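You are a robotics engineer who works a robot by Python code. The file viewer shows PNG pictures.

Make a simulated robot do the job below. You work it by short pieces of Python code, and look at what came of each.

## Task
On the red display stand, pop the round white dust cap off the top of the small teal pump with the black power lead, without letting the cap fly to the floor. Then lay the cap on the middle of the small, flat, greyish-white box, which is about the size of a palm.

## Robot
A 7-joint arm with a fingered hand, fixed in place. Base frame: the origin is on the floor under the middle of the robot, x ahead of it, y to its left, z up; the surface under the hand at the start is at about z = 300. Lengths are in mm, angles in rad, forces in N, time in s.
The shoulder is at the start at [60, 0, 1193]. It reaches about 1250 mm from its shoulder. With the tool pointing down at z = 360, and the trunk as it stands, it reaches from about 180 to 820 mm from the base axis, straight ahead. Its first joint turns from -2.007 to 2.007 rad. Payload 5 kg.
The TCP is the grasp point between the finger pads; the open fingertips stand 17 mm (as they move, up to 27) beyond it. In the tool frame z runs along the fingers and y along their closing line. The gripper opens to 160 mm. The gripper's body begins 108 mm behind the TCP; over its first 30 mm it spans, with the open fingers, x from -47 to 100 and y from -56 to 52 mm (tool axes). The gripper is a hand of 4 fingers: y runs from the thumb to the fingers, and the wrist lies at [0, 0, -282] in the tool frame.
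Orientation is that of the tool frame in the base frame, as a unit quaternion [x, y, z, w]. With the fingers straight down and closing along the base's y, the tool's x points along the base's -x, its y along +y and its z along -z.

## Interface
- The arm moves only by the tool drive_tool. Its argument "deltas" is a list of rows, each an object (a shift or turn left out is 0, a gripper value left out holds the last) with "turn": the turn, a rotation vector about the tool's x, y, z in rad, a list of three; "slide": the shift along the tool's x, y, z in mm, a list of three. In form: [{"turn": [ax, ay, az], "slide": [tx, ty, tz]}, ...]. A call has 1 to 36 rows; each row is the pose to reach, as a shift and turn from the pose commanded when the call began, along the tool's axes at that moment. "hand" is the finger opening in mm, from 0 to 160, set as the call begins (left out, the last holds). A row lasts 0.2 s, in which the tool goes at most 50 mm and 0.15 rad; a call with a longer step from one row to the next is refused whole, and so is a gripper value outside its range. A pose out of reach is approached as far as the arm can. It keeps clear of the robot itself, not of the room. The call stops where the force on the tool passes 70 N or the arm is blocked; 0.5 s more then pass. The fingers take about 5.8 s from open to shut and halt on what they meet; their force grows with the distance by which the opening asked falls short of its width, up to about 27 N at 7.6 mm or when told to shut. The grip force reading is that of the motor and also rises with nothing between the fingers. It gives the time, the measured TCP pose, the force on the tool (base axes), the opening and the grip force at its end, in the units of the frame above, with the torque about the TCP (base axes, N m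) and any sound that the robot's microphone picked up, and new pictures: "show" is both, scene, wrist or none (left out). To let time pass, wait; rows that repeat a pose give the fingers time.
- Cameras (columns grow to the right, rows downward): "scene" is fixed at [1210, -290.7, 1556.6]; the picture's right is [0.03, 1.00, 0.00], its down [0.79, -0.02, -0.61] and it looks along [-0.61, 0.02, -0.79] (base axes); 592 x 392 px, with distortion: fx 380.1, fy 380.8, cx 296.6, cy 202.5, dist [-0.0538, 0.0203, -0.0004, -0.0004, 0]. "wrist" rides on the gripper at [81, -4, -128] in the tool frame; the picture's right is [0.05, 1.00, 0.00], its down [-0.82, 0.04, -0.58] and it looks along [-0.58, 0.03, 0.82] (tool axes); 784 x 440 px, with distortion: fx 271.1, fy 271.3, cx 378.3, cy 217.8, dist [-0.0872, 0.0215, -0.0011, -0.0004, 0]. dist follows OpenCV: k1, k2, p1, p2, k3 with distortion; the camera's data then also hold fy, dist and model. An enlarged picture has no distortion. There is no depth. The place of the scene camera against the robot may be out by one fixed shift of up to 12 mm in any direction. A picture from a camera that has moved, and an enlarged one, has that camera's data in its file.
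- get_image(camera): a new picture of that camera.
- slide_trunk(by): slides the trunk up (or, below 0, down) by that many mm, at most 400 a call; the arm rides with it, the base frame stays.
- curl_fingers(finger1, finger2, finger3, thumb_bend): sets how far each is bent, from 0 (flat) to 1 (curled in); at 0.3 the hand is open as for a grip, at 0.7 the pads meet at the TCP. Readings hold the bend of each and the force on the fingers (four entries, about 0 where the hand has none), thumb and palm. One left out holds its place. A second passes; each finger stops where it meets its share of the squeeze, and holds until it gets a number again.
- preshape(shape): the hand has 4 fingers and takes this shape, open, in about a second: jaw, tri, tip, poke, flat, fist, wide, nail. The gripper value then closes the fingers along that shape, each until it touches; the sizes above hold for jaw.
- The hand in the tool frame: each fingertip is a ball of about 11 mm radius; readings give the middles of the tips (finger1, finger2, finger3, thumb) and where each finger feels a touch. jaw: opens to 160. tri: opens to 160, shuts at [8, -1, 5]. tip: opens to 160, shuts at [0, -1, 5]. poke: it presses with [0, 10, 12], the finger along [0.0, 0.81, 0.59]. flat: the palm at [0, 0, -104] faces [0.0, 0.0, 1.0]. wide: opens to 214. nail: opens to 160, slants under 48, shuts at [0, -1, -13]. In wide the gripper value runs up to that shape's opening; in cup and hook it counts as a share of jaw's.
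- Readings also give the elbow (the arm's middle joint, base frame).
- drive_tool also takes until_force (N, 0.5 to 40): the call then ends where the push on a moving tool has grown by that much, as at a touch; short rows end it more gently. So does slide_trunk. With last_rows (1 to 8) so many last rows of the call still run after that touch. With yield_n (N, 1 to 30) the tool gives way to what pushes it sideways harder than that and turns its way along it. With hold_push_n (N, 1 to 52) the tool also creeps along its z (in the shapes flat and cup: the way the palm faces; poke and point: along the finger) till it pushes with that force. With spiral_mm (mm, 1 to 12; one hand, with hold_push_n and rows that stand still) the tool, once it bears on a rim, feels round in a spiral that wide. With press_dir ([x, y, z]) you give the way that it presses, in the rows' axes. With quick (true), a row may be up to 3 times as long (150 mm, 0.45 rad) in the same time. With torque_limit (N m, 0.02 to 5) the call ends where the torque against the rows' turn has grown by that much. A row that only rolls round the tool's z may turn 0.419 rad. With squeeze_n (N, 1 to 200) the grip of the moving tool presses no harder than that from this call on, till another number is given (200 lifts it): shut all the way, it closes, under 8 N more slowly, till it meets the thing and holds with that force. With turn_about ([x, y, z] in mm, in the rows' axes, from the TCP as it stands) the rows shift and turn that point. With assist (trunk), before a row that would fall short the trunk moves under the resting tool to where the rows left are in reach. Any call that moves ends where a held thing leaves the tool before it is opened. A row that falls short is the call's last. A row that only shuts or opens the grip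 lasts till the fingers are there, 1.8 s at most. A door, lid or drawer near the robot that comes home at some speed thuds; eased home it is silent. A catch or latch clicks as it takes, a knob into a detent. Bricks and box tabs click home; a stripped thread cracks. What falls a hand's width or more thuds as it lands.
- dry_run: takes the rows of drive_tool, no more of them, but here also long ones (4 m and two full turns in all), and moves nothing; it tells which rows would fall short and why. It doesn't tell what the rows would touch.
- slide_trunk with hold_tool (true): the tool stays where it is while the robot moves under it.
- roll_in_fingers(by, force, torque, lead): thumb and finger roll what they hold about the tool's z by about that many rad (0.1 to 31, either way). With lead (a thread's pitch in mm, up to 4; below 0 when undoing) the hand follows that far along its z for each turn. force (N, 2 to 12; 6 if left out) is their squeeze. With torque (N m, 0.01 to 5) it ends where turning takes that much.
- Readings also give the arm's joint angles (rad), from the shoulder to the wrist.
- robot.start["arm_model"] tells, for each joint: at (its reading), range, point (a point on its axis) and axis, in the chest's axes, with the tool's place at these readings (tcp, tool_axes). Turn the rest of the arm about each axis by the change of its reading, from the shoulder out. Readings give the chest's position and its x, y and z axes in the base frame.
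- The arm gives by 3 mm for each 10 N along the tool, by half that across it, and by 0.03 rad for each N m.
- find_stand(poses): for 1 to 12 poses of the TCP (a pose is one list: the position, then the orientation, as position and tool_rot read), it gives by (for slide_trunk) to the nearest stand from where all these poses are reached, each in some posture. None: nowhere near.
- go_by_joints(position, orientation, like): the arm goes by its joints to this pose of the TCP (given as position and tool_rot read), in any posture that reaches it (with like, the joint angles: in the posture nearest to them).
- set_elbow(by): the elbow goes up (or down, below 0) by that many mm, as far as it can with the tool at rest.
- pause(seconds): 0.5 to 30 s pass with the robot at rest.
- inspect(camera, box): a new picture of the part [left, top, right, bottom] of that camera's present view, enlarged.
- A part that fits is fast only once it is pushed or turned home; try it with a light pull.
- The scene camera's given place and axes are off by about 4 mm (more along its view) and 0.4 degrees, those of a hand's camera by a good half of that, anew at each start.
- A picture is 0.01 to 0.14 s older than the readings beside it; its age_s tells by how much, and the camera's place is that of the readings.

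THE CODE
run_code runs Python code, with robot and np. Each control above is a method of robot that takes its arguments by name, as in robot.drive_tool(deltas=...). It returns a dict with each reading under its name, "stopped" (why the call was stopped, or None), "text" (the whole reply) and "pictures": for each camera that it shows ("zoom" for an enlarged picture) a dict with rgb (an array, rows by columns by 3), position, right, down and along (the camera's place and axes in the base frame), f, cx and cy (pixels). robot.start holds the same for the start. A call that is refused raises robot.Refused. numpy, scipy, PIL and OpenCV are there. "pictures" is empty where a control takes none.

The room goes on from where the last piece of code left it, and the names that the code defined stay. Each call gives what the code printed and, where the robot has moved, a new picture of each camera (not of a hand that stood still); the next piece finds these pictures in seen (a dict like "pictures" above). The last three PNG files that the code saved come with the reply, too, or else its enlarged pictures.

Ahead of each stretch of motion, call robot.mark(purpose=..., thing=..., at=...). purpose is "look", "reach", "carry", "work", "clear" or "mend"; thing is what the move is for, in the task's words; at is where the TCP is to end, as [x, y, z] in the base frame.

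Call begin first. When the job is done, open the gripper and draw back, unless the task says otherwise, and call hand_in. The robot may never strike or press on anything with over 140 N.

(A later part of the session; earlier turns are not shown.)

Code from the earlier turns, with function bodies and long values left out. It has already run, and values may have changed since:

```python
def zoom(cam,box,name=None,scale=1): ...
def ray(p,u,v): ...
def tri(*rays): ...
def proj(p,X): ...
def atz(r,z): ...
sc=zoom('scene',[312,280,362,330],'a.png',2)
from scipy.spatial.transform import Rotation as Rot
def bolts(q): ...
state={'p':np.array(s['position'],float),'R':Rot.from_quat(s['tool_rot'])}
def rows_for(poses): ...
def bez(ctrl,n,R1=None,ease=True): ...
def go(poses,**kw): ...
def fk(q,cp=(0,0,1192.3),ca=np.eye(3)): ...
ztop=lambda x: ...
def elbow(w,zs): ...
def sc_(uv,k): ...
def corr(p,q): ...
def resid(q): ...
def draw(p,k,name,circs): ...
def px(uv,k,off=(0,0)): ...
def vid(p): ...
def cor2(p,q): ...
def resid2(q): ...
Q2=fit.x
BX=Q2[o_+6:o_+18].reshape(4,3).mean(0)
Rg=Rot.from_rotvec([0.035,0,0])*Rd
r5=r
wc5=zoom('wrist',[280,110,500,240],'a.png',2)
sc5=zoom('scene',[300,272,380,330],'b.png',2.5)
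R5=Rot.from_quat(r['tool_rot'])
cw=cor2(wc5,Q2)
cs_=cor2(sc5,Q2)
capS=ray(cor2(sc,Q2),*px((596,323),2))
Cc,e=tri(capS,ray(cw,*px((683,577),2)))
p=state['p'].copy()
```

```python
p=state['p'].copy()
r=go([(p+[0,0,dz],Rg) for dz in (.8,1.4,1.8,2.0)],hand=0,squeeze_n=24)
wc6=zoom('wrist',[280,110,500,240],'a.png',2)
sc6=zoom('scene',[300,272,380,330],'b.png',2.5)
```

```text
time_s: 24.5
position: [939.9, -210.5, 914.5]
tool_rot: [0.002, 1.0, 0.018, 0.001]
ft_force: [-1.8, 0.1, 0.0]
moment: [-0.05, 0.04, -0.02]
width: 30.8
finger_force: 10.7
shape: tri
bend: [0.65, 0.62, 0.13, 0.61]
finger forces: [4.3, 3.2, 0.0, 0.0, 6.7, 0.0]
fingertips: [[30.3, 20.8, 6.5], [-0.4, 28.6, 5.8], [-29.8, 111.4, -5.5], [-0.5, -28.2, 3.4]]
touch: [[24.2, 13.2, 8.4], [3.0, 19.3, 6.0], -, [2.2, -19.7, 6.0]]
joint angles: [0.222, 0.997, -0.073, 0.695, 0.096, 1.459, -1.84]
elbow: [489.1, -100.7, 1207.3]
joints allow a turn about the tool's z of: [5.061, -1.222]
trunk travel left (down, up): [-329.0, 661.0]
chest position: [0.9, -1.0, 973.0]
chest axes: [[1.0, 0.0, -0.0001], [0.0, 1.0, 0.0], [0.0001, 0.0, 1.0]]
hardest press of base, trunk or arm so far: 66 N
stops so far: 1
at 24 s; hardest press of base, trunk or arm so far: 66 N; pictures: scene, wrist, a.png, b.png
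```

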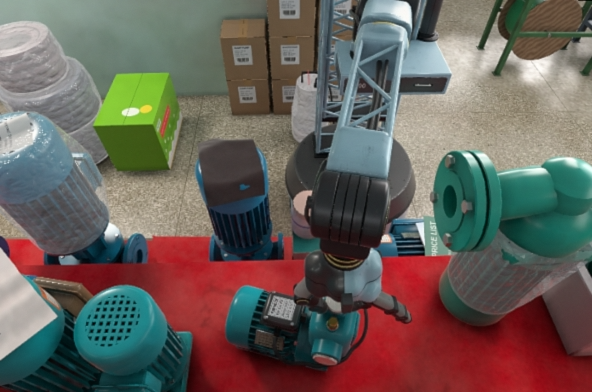

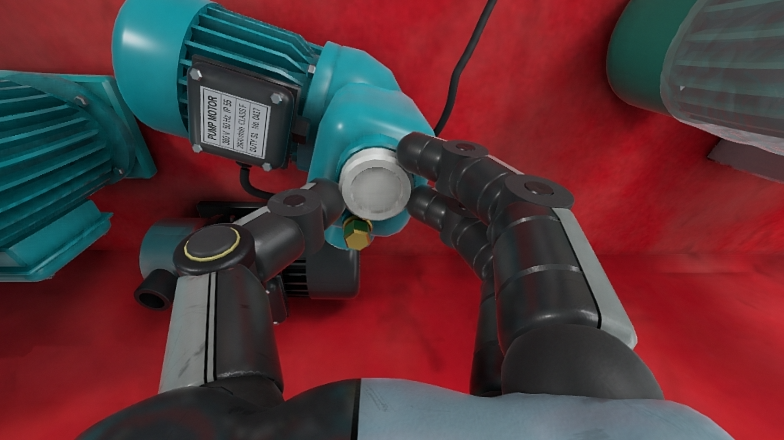

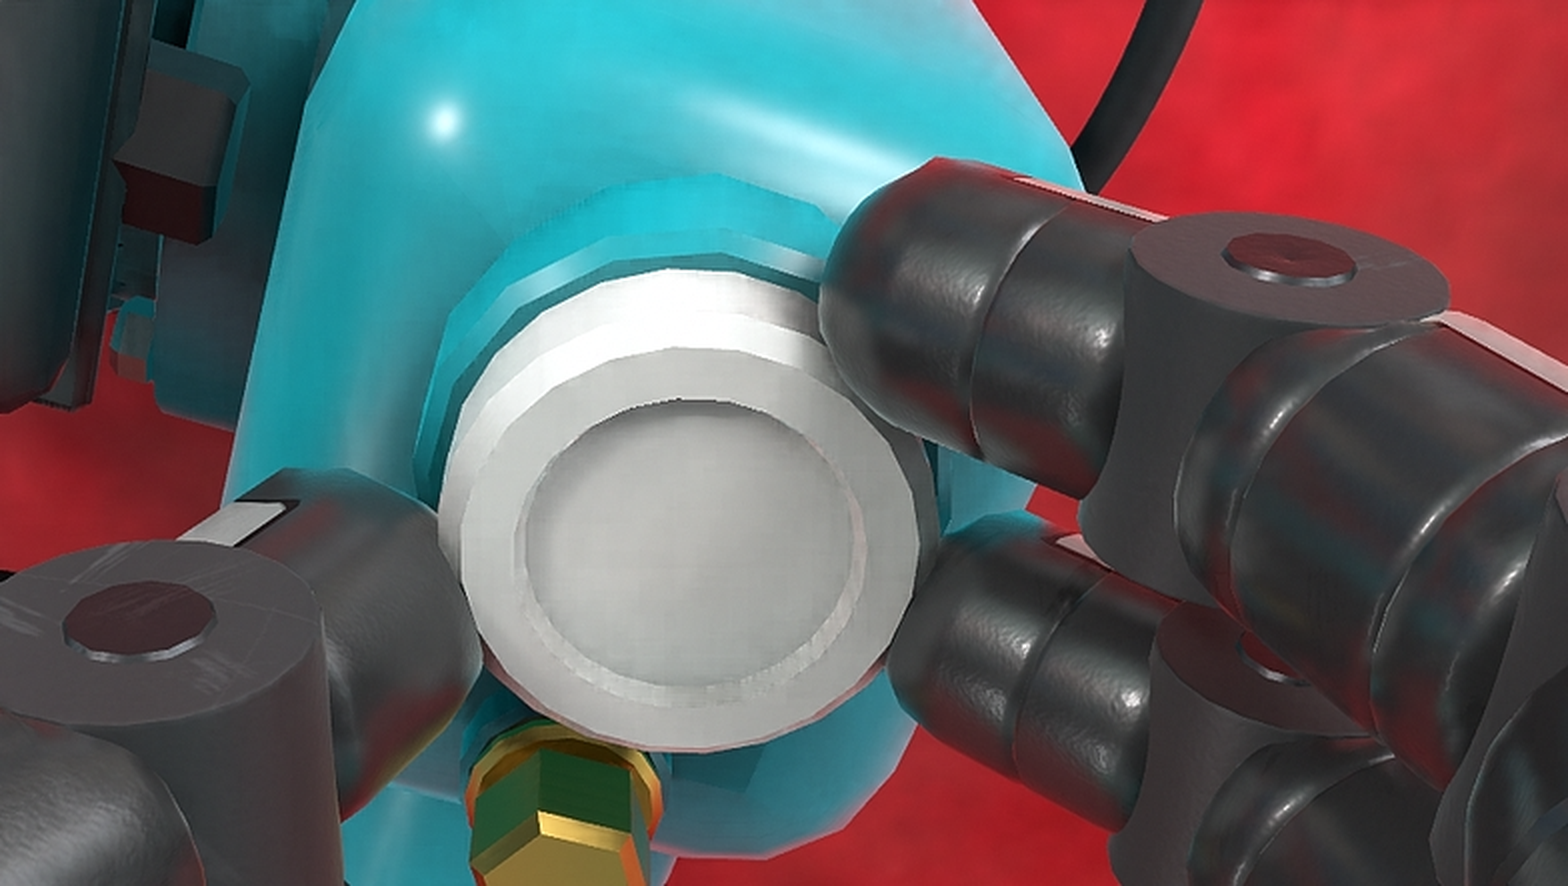

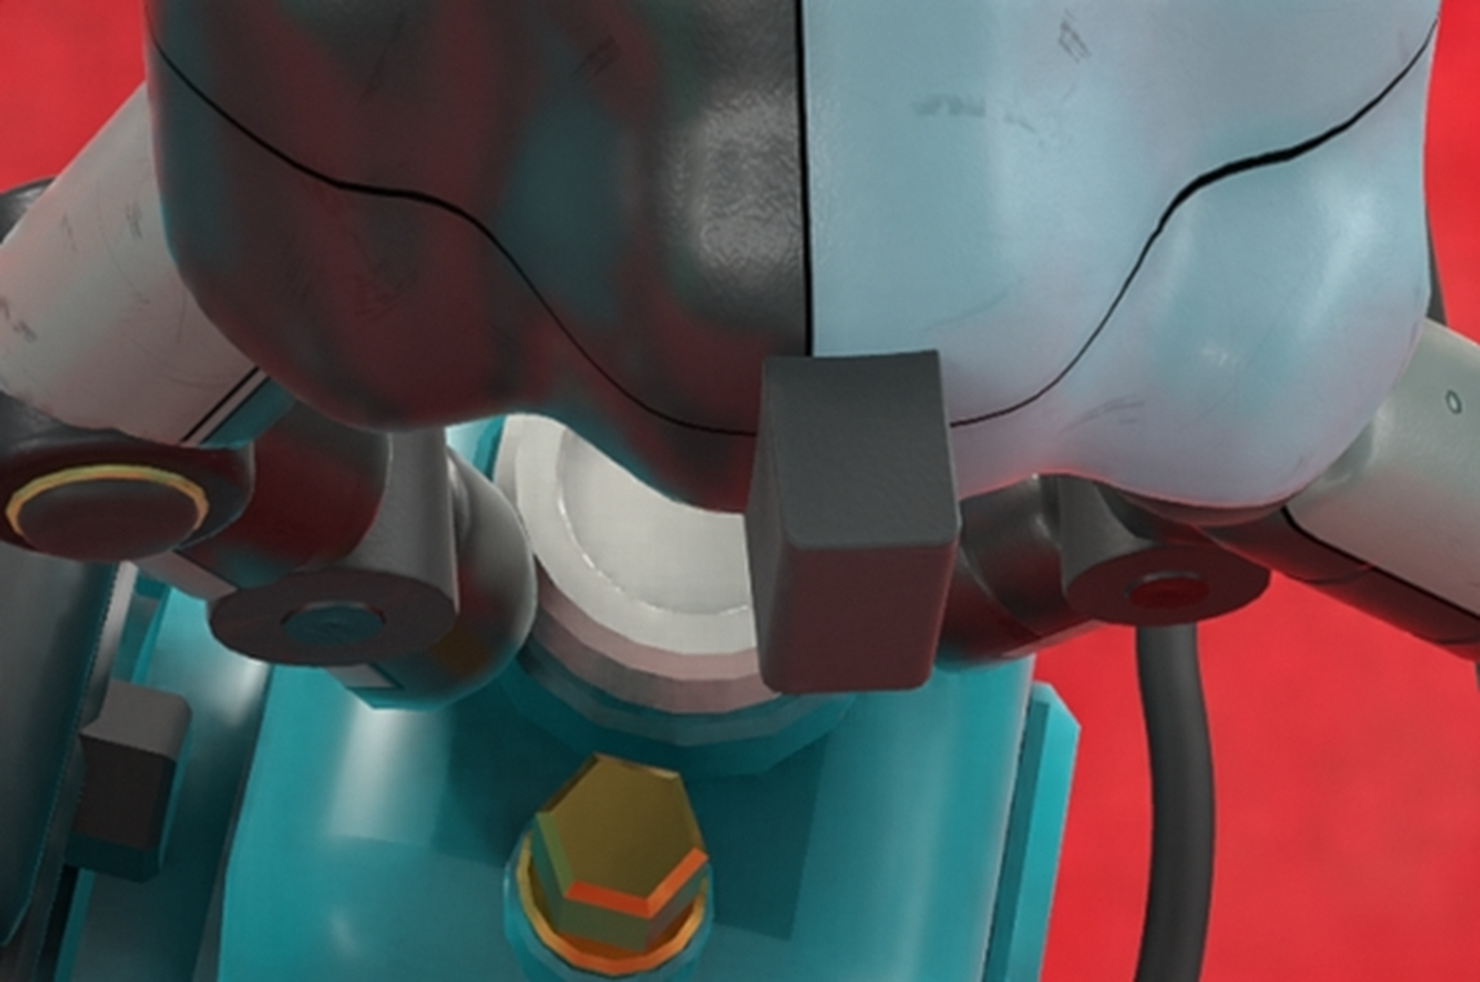

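```python
p=state['p'].copy()
r=go([(p+[-.3*dz,0,dz],Rg) for dz in (.2,.4,.6,.8,1.0)],hand=0,squeeze_n=26)
```

```text
time_s: 26.0
position: [939.0, -209.6, 916.5]
tool_rot: [0.002, 1.0, 0.018, 0.002]
ft_force: [0.1, -1.0, 0.0]
moment: [0.0, 0.02, -0.01]
width: 29.7
finger_force: 18.7
shape: tri
bend: [0.66, 0.62, 0.23, 0.62]
finger forces: [8.6, 8.5, 0.1, 0.0, 17.3, 0.1]
fingertips: [[29.9, 19.2, 5.8], [0.8, 27.2, 7.0], [-30.1, 99.6, 2.7], [-0.3, -28.2, 4.0]]
touch: [[25.3, 12.4, 8.0], [2.1, 18.9, 6.6], -, [2.4, -19.2, 4.7]]
joint angles: [0.222, 0.993, -0.072, 0.698, 0.096, 1.459, -1.84]
elbow: [491.9, -99.8, 1210.1]
joints allow a turn about the tool's z of: [5.061, -1.222]
trunk travel left (down, up): [-329.0, 661.0]
chest position: [1.0, -1.0, 973.0]
chest axes: [[1.0, 0.0, -0.0002], [0.0, 1.0, 0.0], [0.0002, 0.0, 1.0]]
heard: pop
hardest press of base, trunk or arm so far: 66 N
stops so far: 1
at 26 s; hardest press of base, trunk or arm so far: 66 N; pictures: scene, wrist
```

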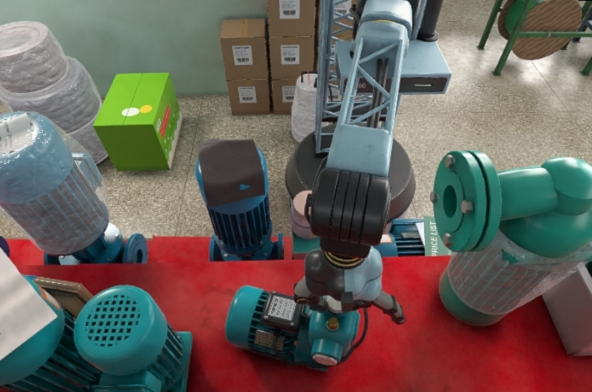

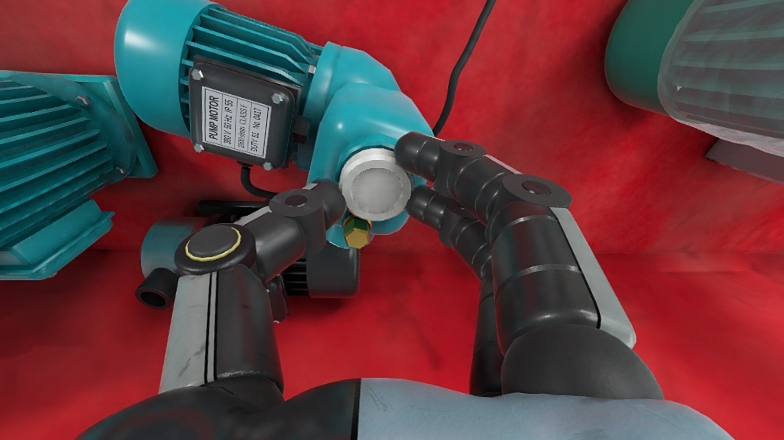

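```python
p=state['p'].copy()
robot.mark(purpose='work',thing='round white dust cap',at=[938,-209,955])
r=go([(p+[0,0,dz],Rg) for dz in (2,6,12,20,28,34,38)],until_force=15)
r7=r
wc7=zoom('wrist',[280,110,500,240],'a.png',2)
sc7=zoom('scene',[300,272,380,330],'b.png',2.5)
```

```text
time_s: 28.1
position: [938.2, -209.4, 954.3]
tool_rot: [0.002, 1.0, 0.018, 0.002]
ft_force: [0.1, -1.2, 1.0]
moment: [-0.03, 0.03, 0.0]
width: 29.8
finger_force: 18.5
shape: tri
bend: [0.66, 0.62, 0.27, 0.62]
finger forces: [8.6, 9.0, 0.1, 0.0, 17.7, 0.0]
fingertips: [[30.0, 17.9, 6.6], [0.8, 27.2, 7.0], [-30.1, 94.7, 4.7], [-0.3, -28.2, 4.0]]
touch: [[25.3, 12.6, 6.2], [1.7, 19.3, 6.1], -, [1.9, -19.3, 4.2]]
joint angles: [0.225, 0.995, -0.068, 0.613, 0.093, 1.543, -1.834]
elbow: [489.6, -103.1, 1209.0]
joints allow a turn about the tool's z of: [5.061, -1.222]
trunk travel left (down, up): [-329.0, 661.0]
chest position: [0.9, -1.0, 973.0]
chest axes: [[1.0, 0.0, -0.0001], [0.0, 1.0, 0.0], [0.0001, 0.0, 1.0]]
hardest press of base, trunk or arm so far: 66 N
stops so far: 1
at 28 s; hardest press of base, trunk or arm so far: 66 N; pictures: scene, wrist, a.png, b.png
```

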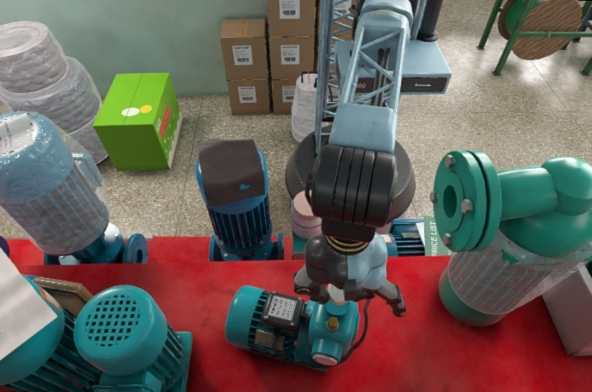

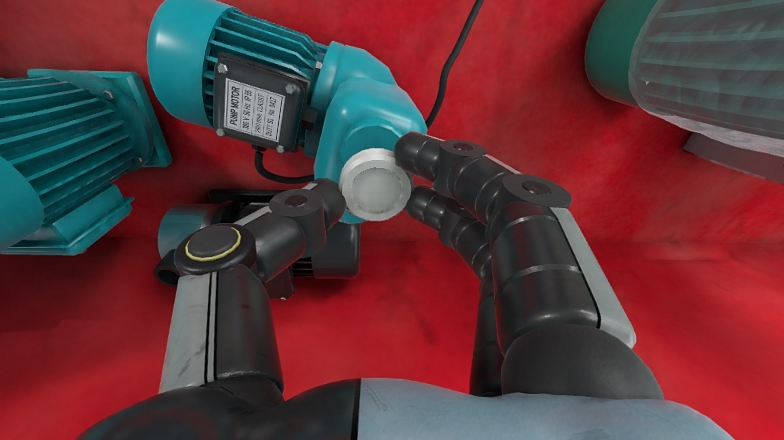

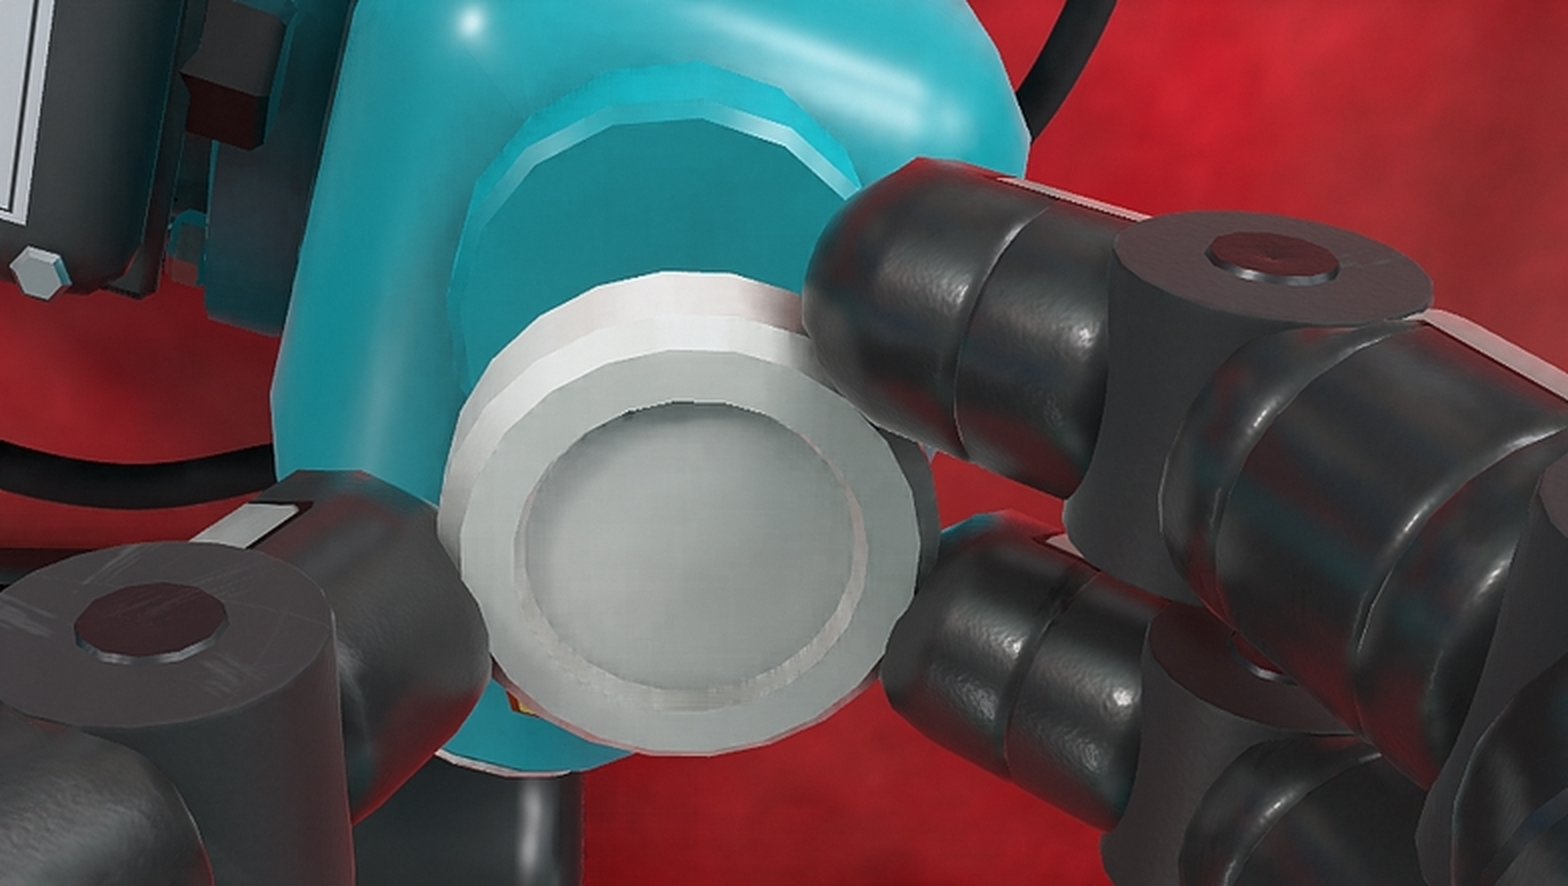

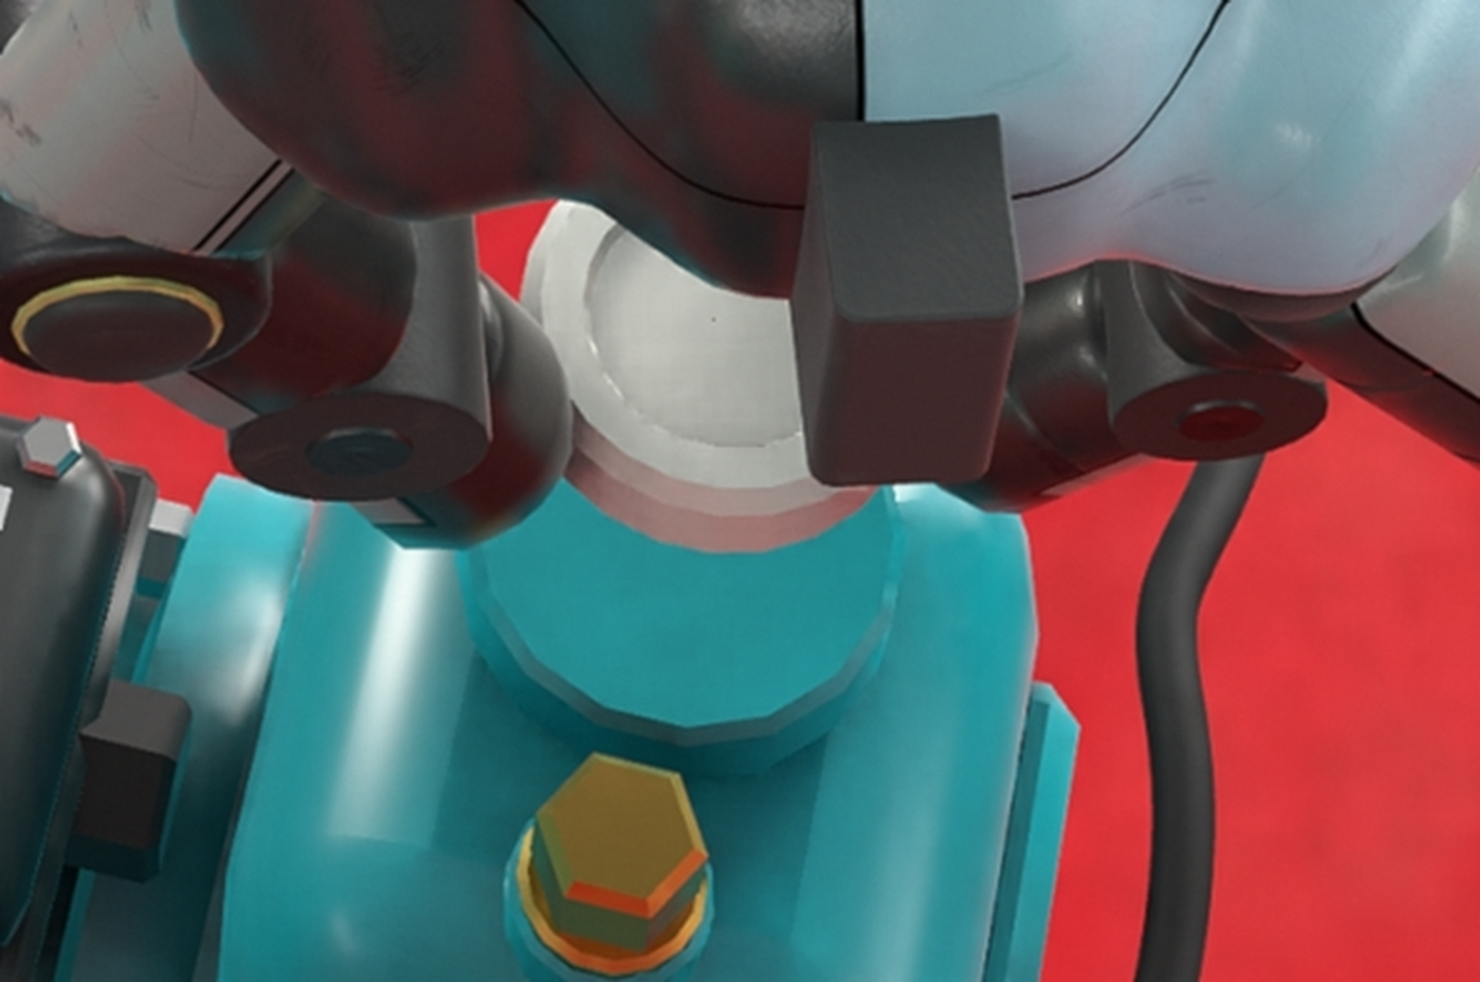

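```python
Rp=Rot.from_rotvec([0,0,np.radians(40)])*Rg
capT=np.array([9.3,-.4,12])
tgt=BX-Rp.apply(capT);print(tgt)
end=np.array([tgt[0],tgt[1],702])
path=bez([[850,-196,960],[720,-165,930],[612,-124,830],end],24,Rp)
d=robot.dry_run(deltas=rows_for(path));print(d['text'])
assert 'every row' in d['text']
robot.mark(purpose='carry',thing='round white dust cap',at=[float(tgt[0]),float(tgt[1]),668])
r=go(path)
r8=r
wc8=zoom('wrist',[250,70,510,260],'a.png',2)
sc8=zoom('scene',[295,185,395,255],'b.png',2.5)
```

```text
[ 611.12 -121.85  664.45]
every row is in reach
fingertips at the last pose, as now bent (base frame): [[577.0, -128.0, 696.0], [594.0, -102.0, 696.0], [574.0, -31.0, 701.0], [629.0, -144.0, 696.0]]
time_s: 33.1
position: [611.1, -123.8, 702.0]
tool_rot: [-0.339, 0.94, 0.018, -0.006]
ft_force: [-0.3, -0.3, -0.2]
moment: [-0.01, -0.01, -0.01]
width: 29.1
finger_force: 17.9
shape: tri
bend: [0.66, 0.62, 0.27, 0.62]
finger forces: [8.8, 9.8, 0.1, 0.0, 18.1, 0.0]
fingertips: [[30.0, 17.9, 6.6], [0.8, 27.2, 7.0], [-30.1, 94.7, 4.7], [-0.2, -29.4, 4.2]]
touch: [[24.7, 13.5, 6.0], [1.9, 18.7, 4.6], -, [1.7, -18.4, 4.4]]
joint angles: [0.264, 0.588, 0.038, 2.049, 0.002, 0.534, -2.496]
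elbow: [360.5, -81.5, 1362.5]
joints allow a turn about the tool's z of: [3.84, -0.698]
trunk travel left (down, up): [-329.0, 661.0]
chest position: [0.9, -1.0, 973.5]
chest axes: [[1.0, 0.0, -0.0001], [0.0, 1.0, 0.0001], [0.0001, -0.0001, 1.0]]
hardest press of base, trunk or arm so far: 66 N
stops so far: 1
at 33 s; hardest press of base, trunk or arm so far: 66 N; pictures: scene, wrist, a.png, b.png
```

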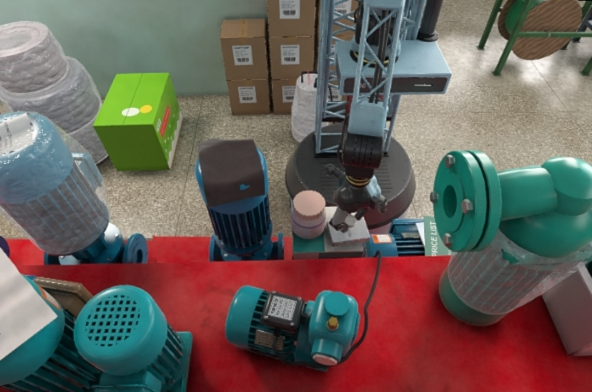

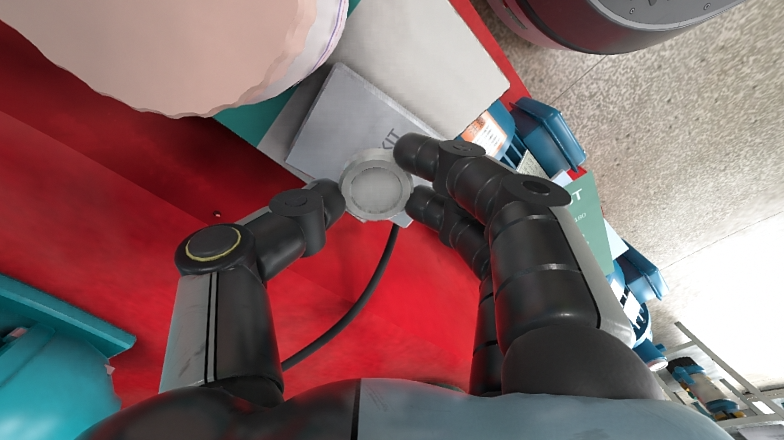

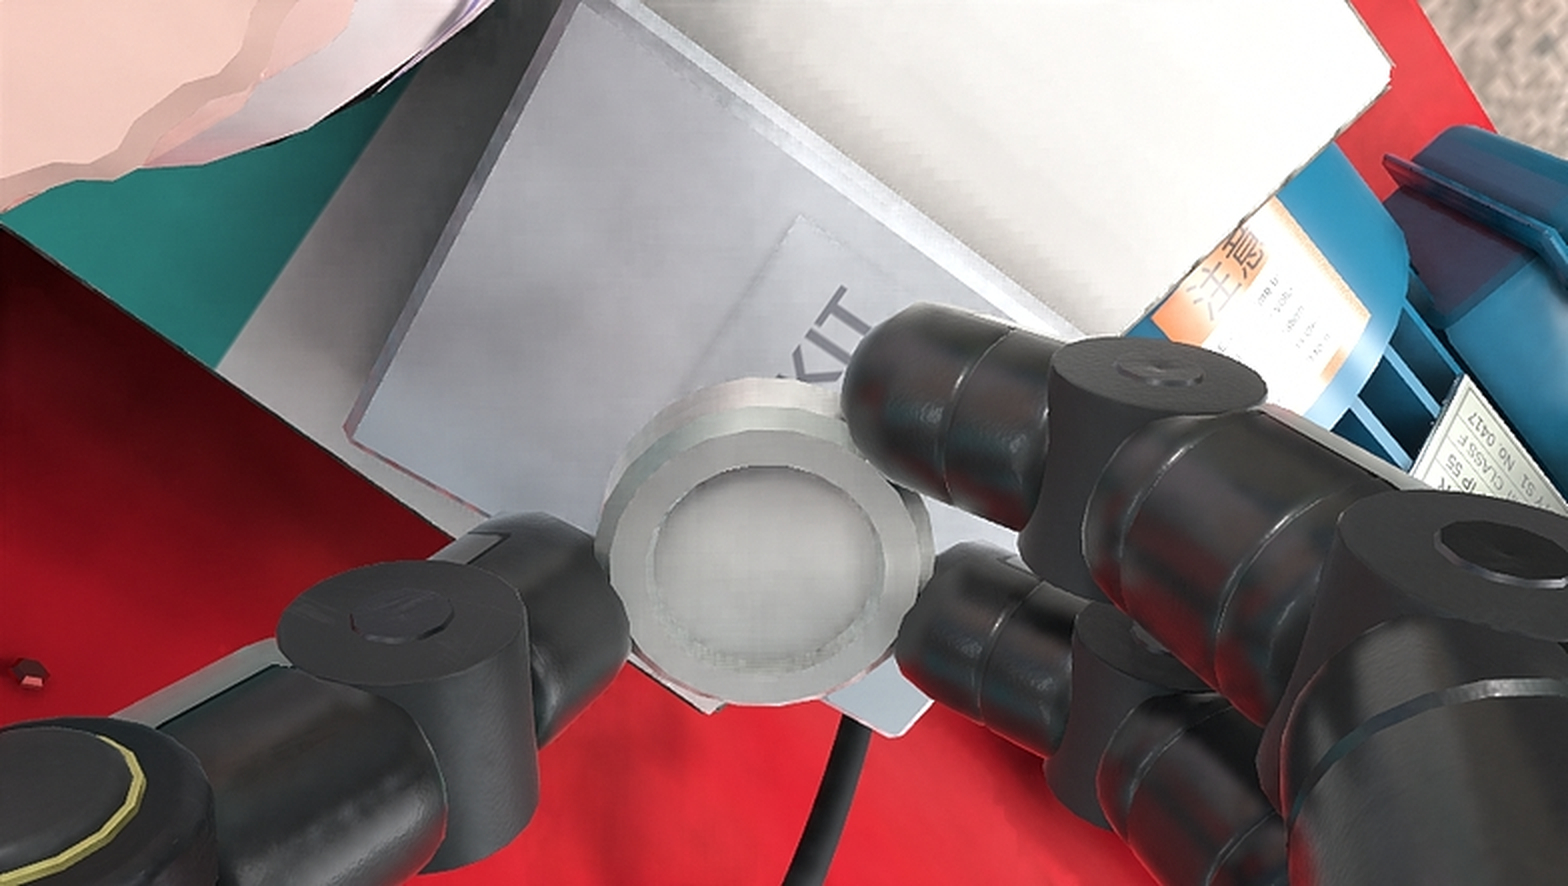

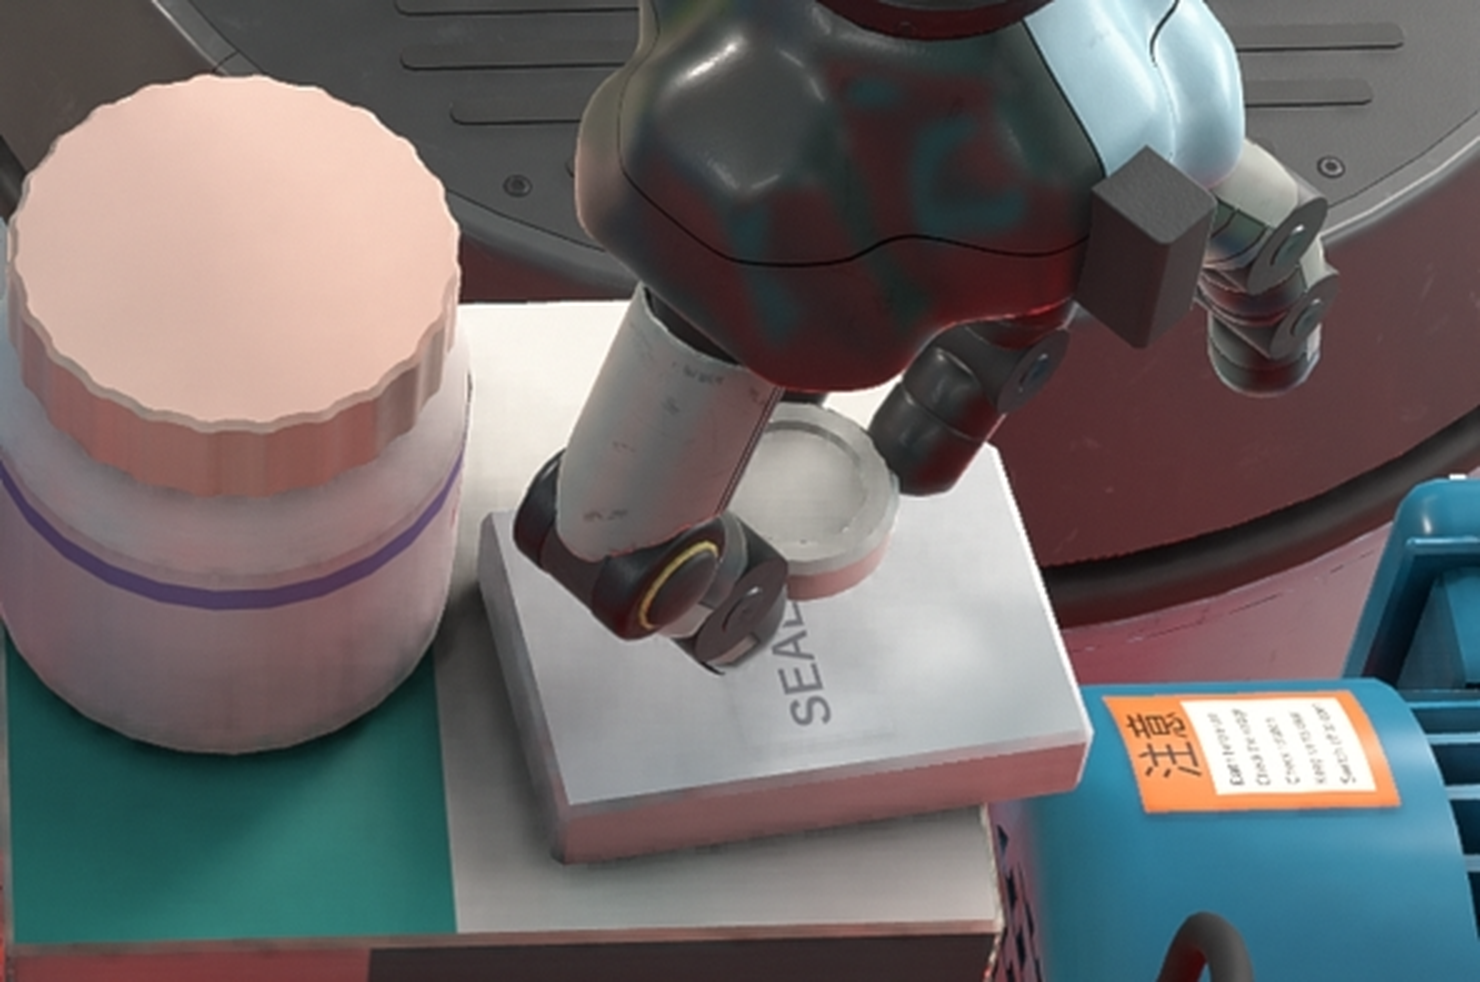

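```python
cw=cor2(wc8,Q2);cs_=cor2(sc8,Q2)
T=lambda a,b:tri(ray(cw,*px(a,2)),ray(cs_,*px(b,2.5)))
b0=T((580,5),(506,514));b2=T((895,734),(1080,728));b3=T((355,441),(571,803));cp=T((765,575),(790,485))
print(b0,b2,b3,cp,sep='\n');mid=(b0[0]+b2[0])/2;print(mid,mid-cp[0])
```

```text
(array([ 577.16, -182.79,  655.29]), [0.5570382842764771, 0.5570382842764869])
(array([631.92, -71.01, 654.05]), [0.7293273974669595, 0.7293273974669309])
(array([ 646.65, -174.13,  654.37]), [0.9020951478717895, 0.9020951478717822])
(array([ 603.93, -130.58,  701.42]), [1.0150346910324035, 1.0150346910324004])
[ 604.54 -126.9   654.67] [  0.61   3.68 -46.75]
at 33 s; hardest press of base, trunk or arm so far: 66 N; pictures: none, as the robot has not moved
```

```python
p=state['p'].copy()
dzs=[3,8,13,18,22,25.5,28,29.5,30.5,31.5,32.5,33.5,34.5,35.5,36.5,37.5,38.5]
robot.mark(purpose='carry',thing='round white dust cap',at=[float(p[0]+.6),float(p[1]+3.3),668])
r=go([(p+[.6*min(1,dz/20),3.3*min(1,dz/20),-dz],Rp) for dz in dzs],until_force=2)
wc9=zoom('wrist',[250,70,510,260],'a.png',2)
sc9=zoom('scene',[295,185,395,255],'b.png',2.5)
```

```text
time_s: 35.7
position: [611.8, -119.3, 671.3]
tool_rot: [-0.339, 0.94, 0.018, -0.006]
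ft_force: [0.7, 0.4, 0.1]
moment: [-0.05, -0.02, 0.01]
width: 29.2
finger_force: 21.1
shape: tri
bend: [0.66, 0.62, 0.27, 0.62]
finger forces: [10.5, 10.5, 0.0, 0.1, 21.4, 0.1]
fingertips: [[30.0, 17.9, 6.6], [0.8, 27.2, 7.0], [-30.1, 94.7, 4.7], [0.1, -28.5, 4.1]]
touch: [[24.6, 13.5, 5.6], [2.3, 19.5, 5.3], -, [2.9, -20.0, 4.8]]
joint angles: [0.258, 0.639, 0.042, 2.049, -0.007, 0.482, -2.482]
elbow: [383.4, -82.3, 1349.0]
joints allow a turn about the tool's z of: [4.014, -0.698]
trunk travel left (down, up): [-329.0, 661.0]
chest position: [0.9, -1.0, 973.5]
chest axes: [[1.0, 0.0, -0.0001], [0.0, 1.0, 0.0], [0.0001, 0.0, 1.0]]
hardest press of base, trunk or arm so far: 66 N
stops so far: 1
stopped in row 10: the force on the tool changed by as much as was asked; the commanded pose now lies on the row's line, as far along as the tool got
at 36 s; hardest press of base, trunk or arm so far: 66 N; pictures: scene, wrist, a.png, b.png
```

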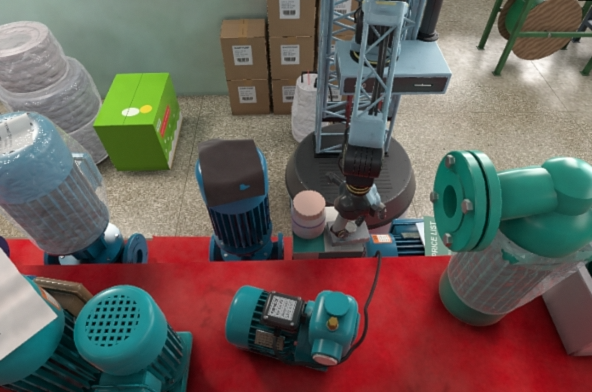

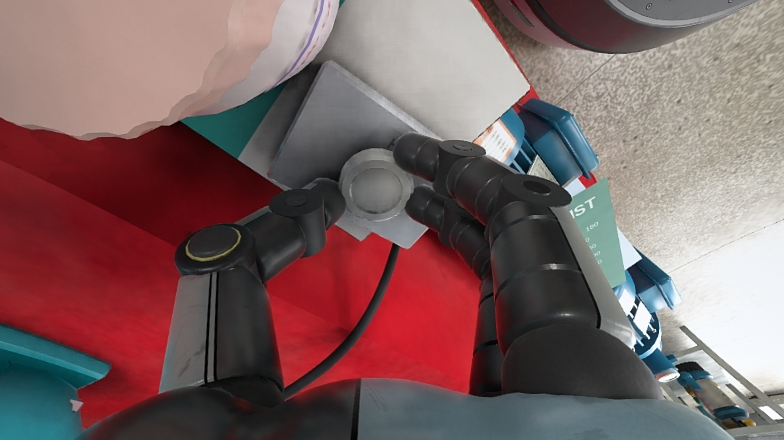

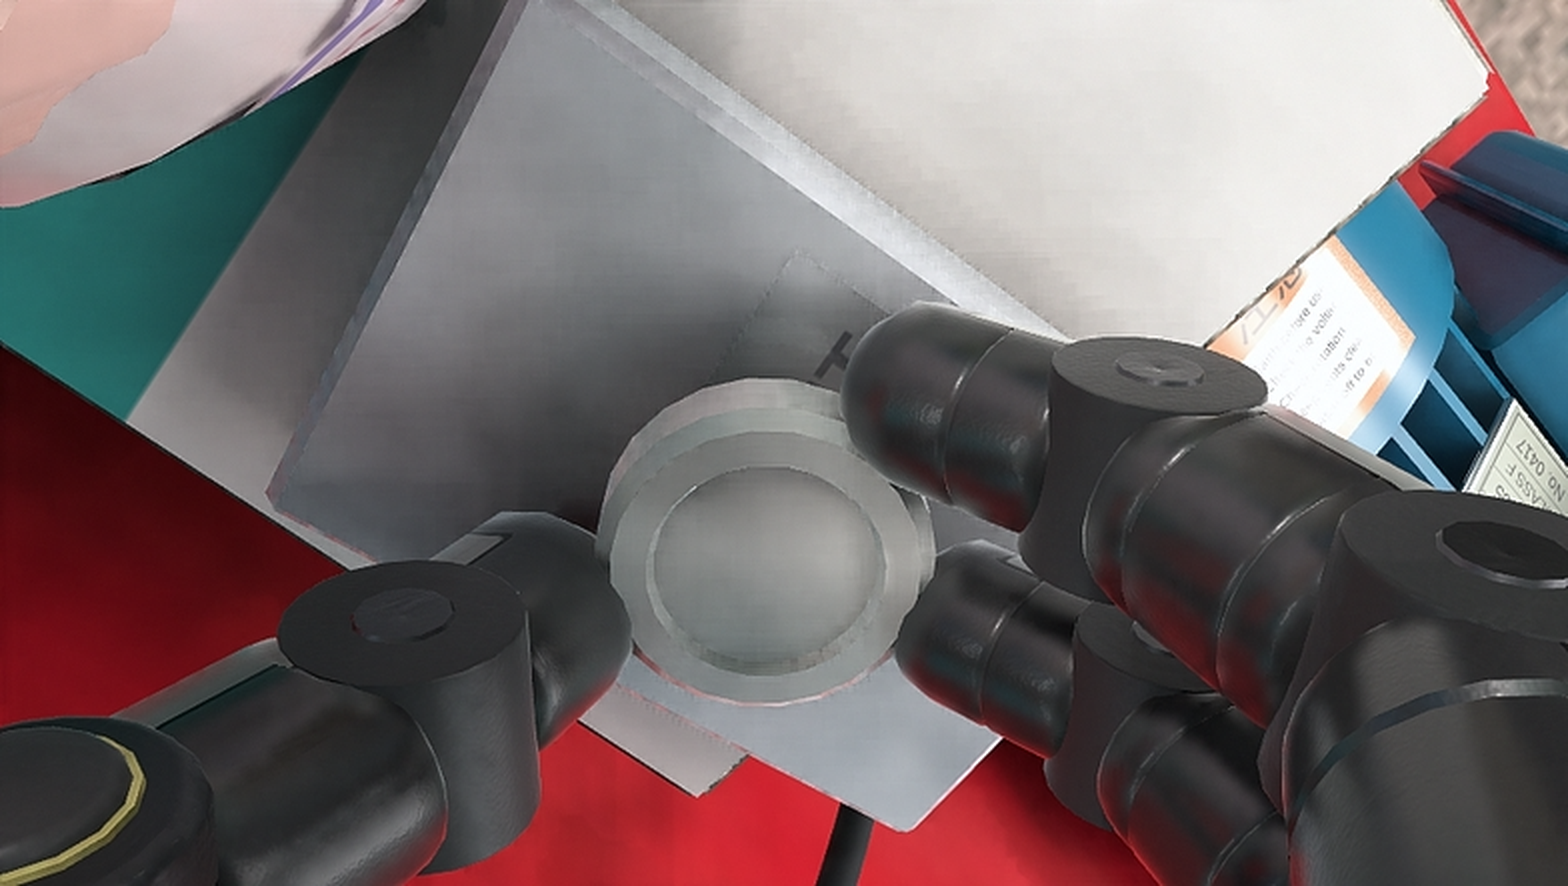

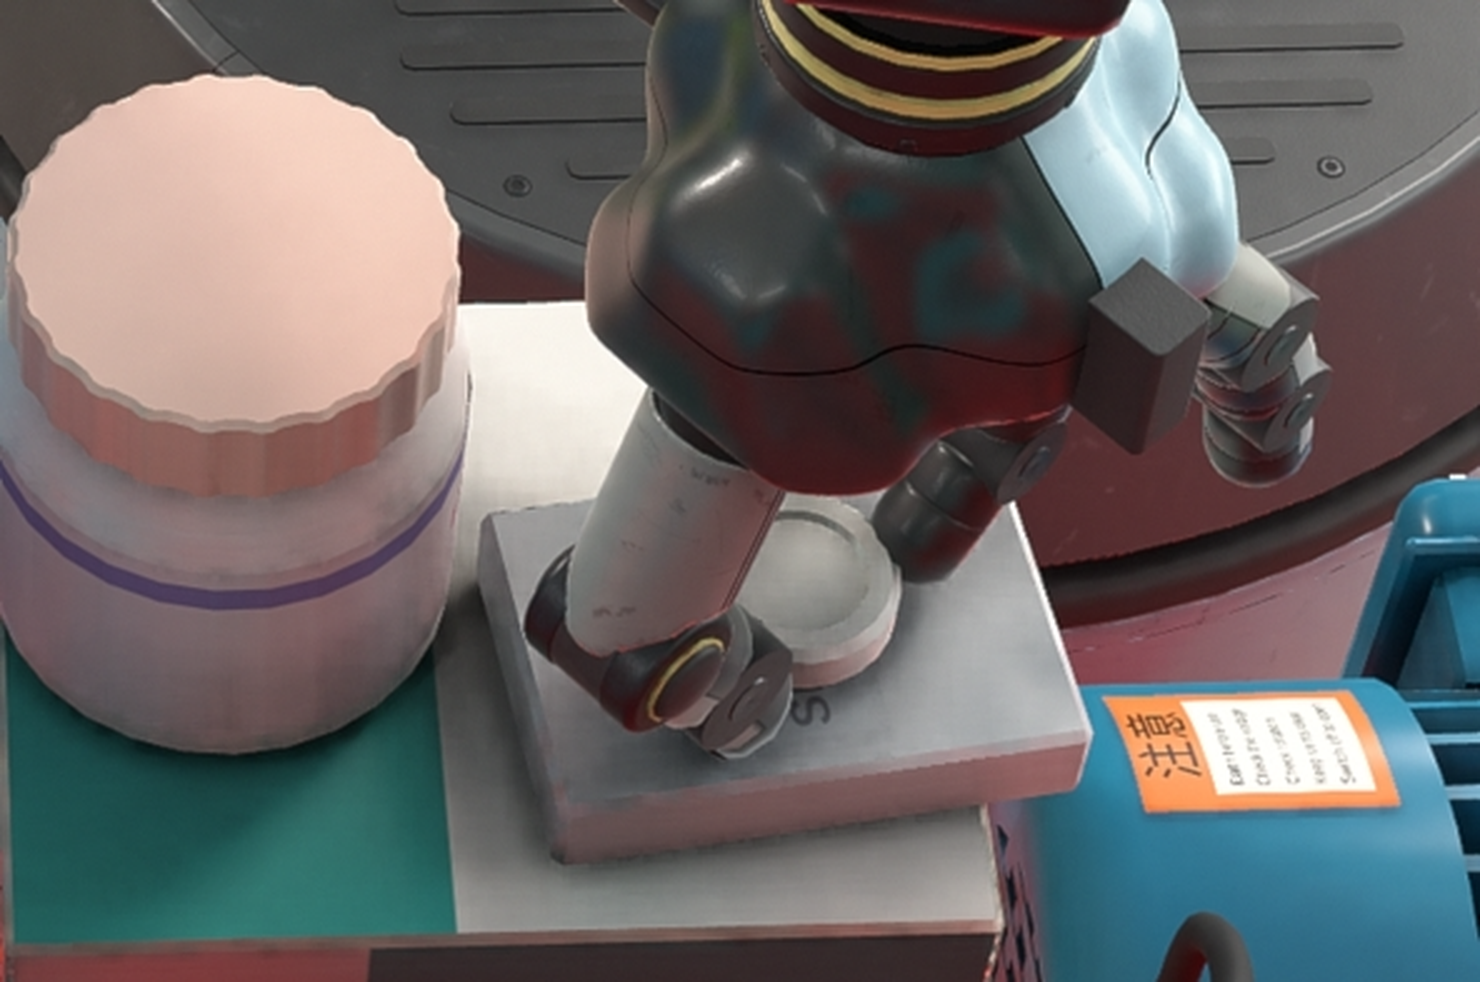

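```python
p=state['p'].copy();Rn=state['R']
robot.mark(purpose='clear',thing='round white dust cap',at=[float(p[0]),float(p[1]),float(p[2]+1)])
r=go([(p+[0,0,dz],Rn) for dz in (.1,.3,.6,1,1.5)],hand=56)
print(r['finger forces'],r['width'])
if max(r['finger forces'])<.6 and r['width']>48:
    robot.mark(purpose='clear',thing='round white dust cap',at=[560,-118,820])
    r=go(bez([p+[0,0,70],p+[0,0,120],[560,-118,820]],10,Rn),hand=70)
wcA=zoom('wrist',[290,70,470,220],'a.png',2)
scA=zoom('scene',[295,185,395,255],'b.png',2.5)
scB=zoom('scene',[290,270,390,370],'c.png',1)
```

```text
time_s: 38.0
position: [611.9, -117.9, 672.3]
tool_rot: [-0.339, 0.94, 0.018, -0.006]
ft_force: [0.4, 0.2, -0.4]
moment: [0.04, 0.03, -0.02]
width: 56.7
finger_force: 0.0
shape: tri
bend: [0.56, 0.56, 0.01, 0.55]
finger forces: [0.0, 0.0, 0.0, 0.0, 0.0, 0.0]
fingertips: [[29.9, 38.4, 5.5], [0.5, 39.0, 7.1], [-29.6, 125.0, -14.9], [0.4, -42.2, 4.2]]
joint angles: [0.258, 0.639, 0.042, 2.049, -0.007, 0.483, -2.484]
elbow: [380.8, -83.3, 1347.9]
joints allow a turn about the tool's z of: [4.014, -0.698]
trunk travel left (down, up): [-329.0, 661.0]
chest position: [0.9, -1.0, 973.5]
chest axes: [[1.0, 0.0, -0.0001], [0.0, 1.0, 0.0], [0.0001, 0.0, 1.0]]
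hardest press of base, trunk or arm so far: 66 N
stops so far: 1
[0.0, 0.0, 0.0, 0.0, 0.0, 0.0] 56.7
time_s: 40.4
position: [559.6, -118.2, 820.4]
tool_rot: [-0.343, 0.939, 0.017, -0.005]
ft_force: [0.0, -0.4, 0.7]
moment: [-0.01, 0.0, -0.01]
width: 69.2
finger_force: 0.0
shape: tri
bend: [0.53, 0.52, 0.01, 0.53]
finger forces: [0.0, 0.1, 0.1, 0.0, 0.0, 0.1]
fingertips: [[30.2, 45.3, 5.5], [-0.4, 45.2, 6.6], [-29.6, 125.0, -14.9], [-0.2, -46.8, 3.6]]
joint angles: [0.318, 0.321, 0.084, 2.143, -0.007, 0.705, -2.505]
elbow: [250.7, -57.3, 1434.6]
joints allow a turn about the tool's z of: [4.189, -0.524]
trunk travel left (down, up): [-329.0, 661.0]
chest position: [0.9, -0.9, 973.5]
chest axes: [[1.0, 0.0, -0.0001], [0.0, 1.0, -0.0001], [0.0001, 0.0001, 1.0]]
hardest press of base, trunk or arm so far: 66 N
stops so far: 1
at 40 s; hardest press of base, trunk or arm so far: 66 N; pictures: scene, wrist, a.png, b.png, c.png
```

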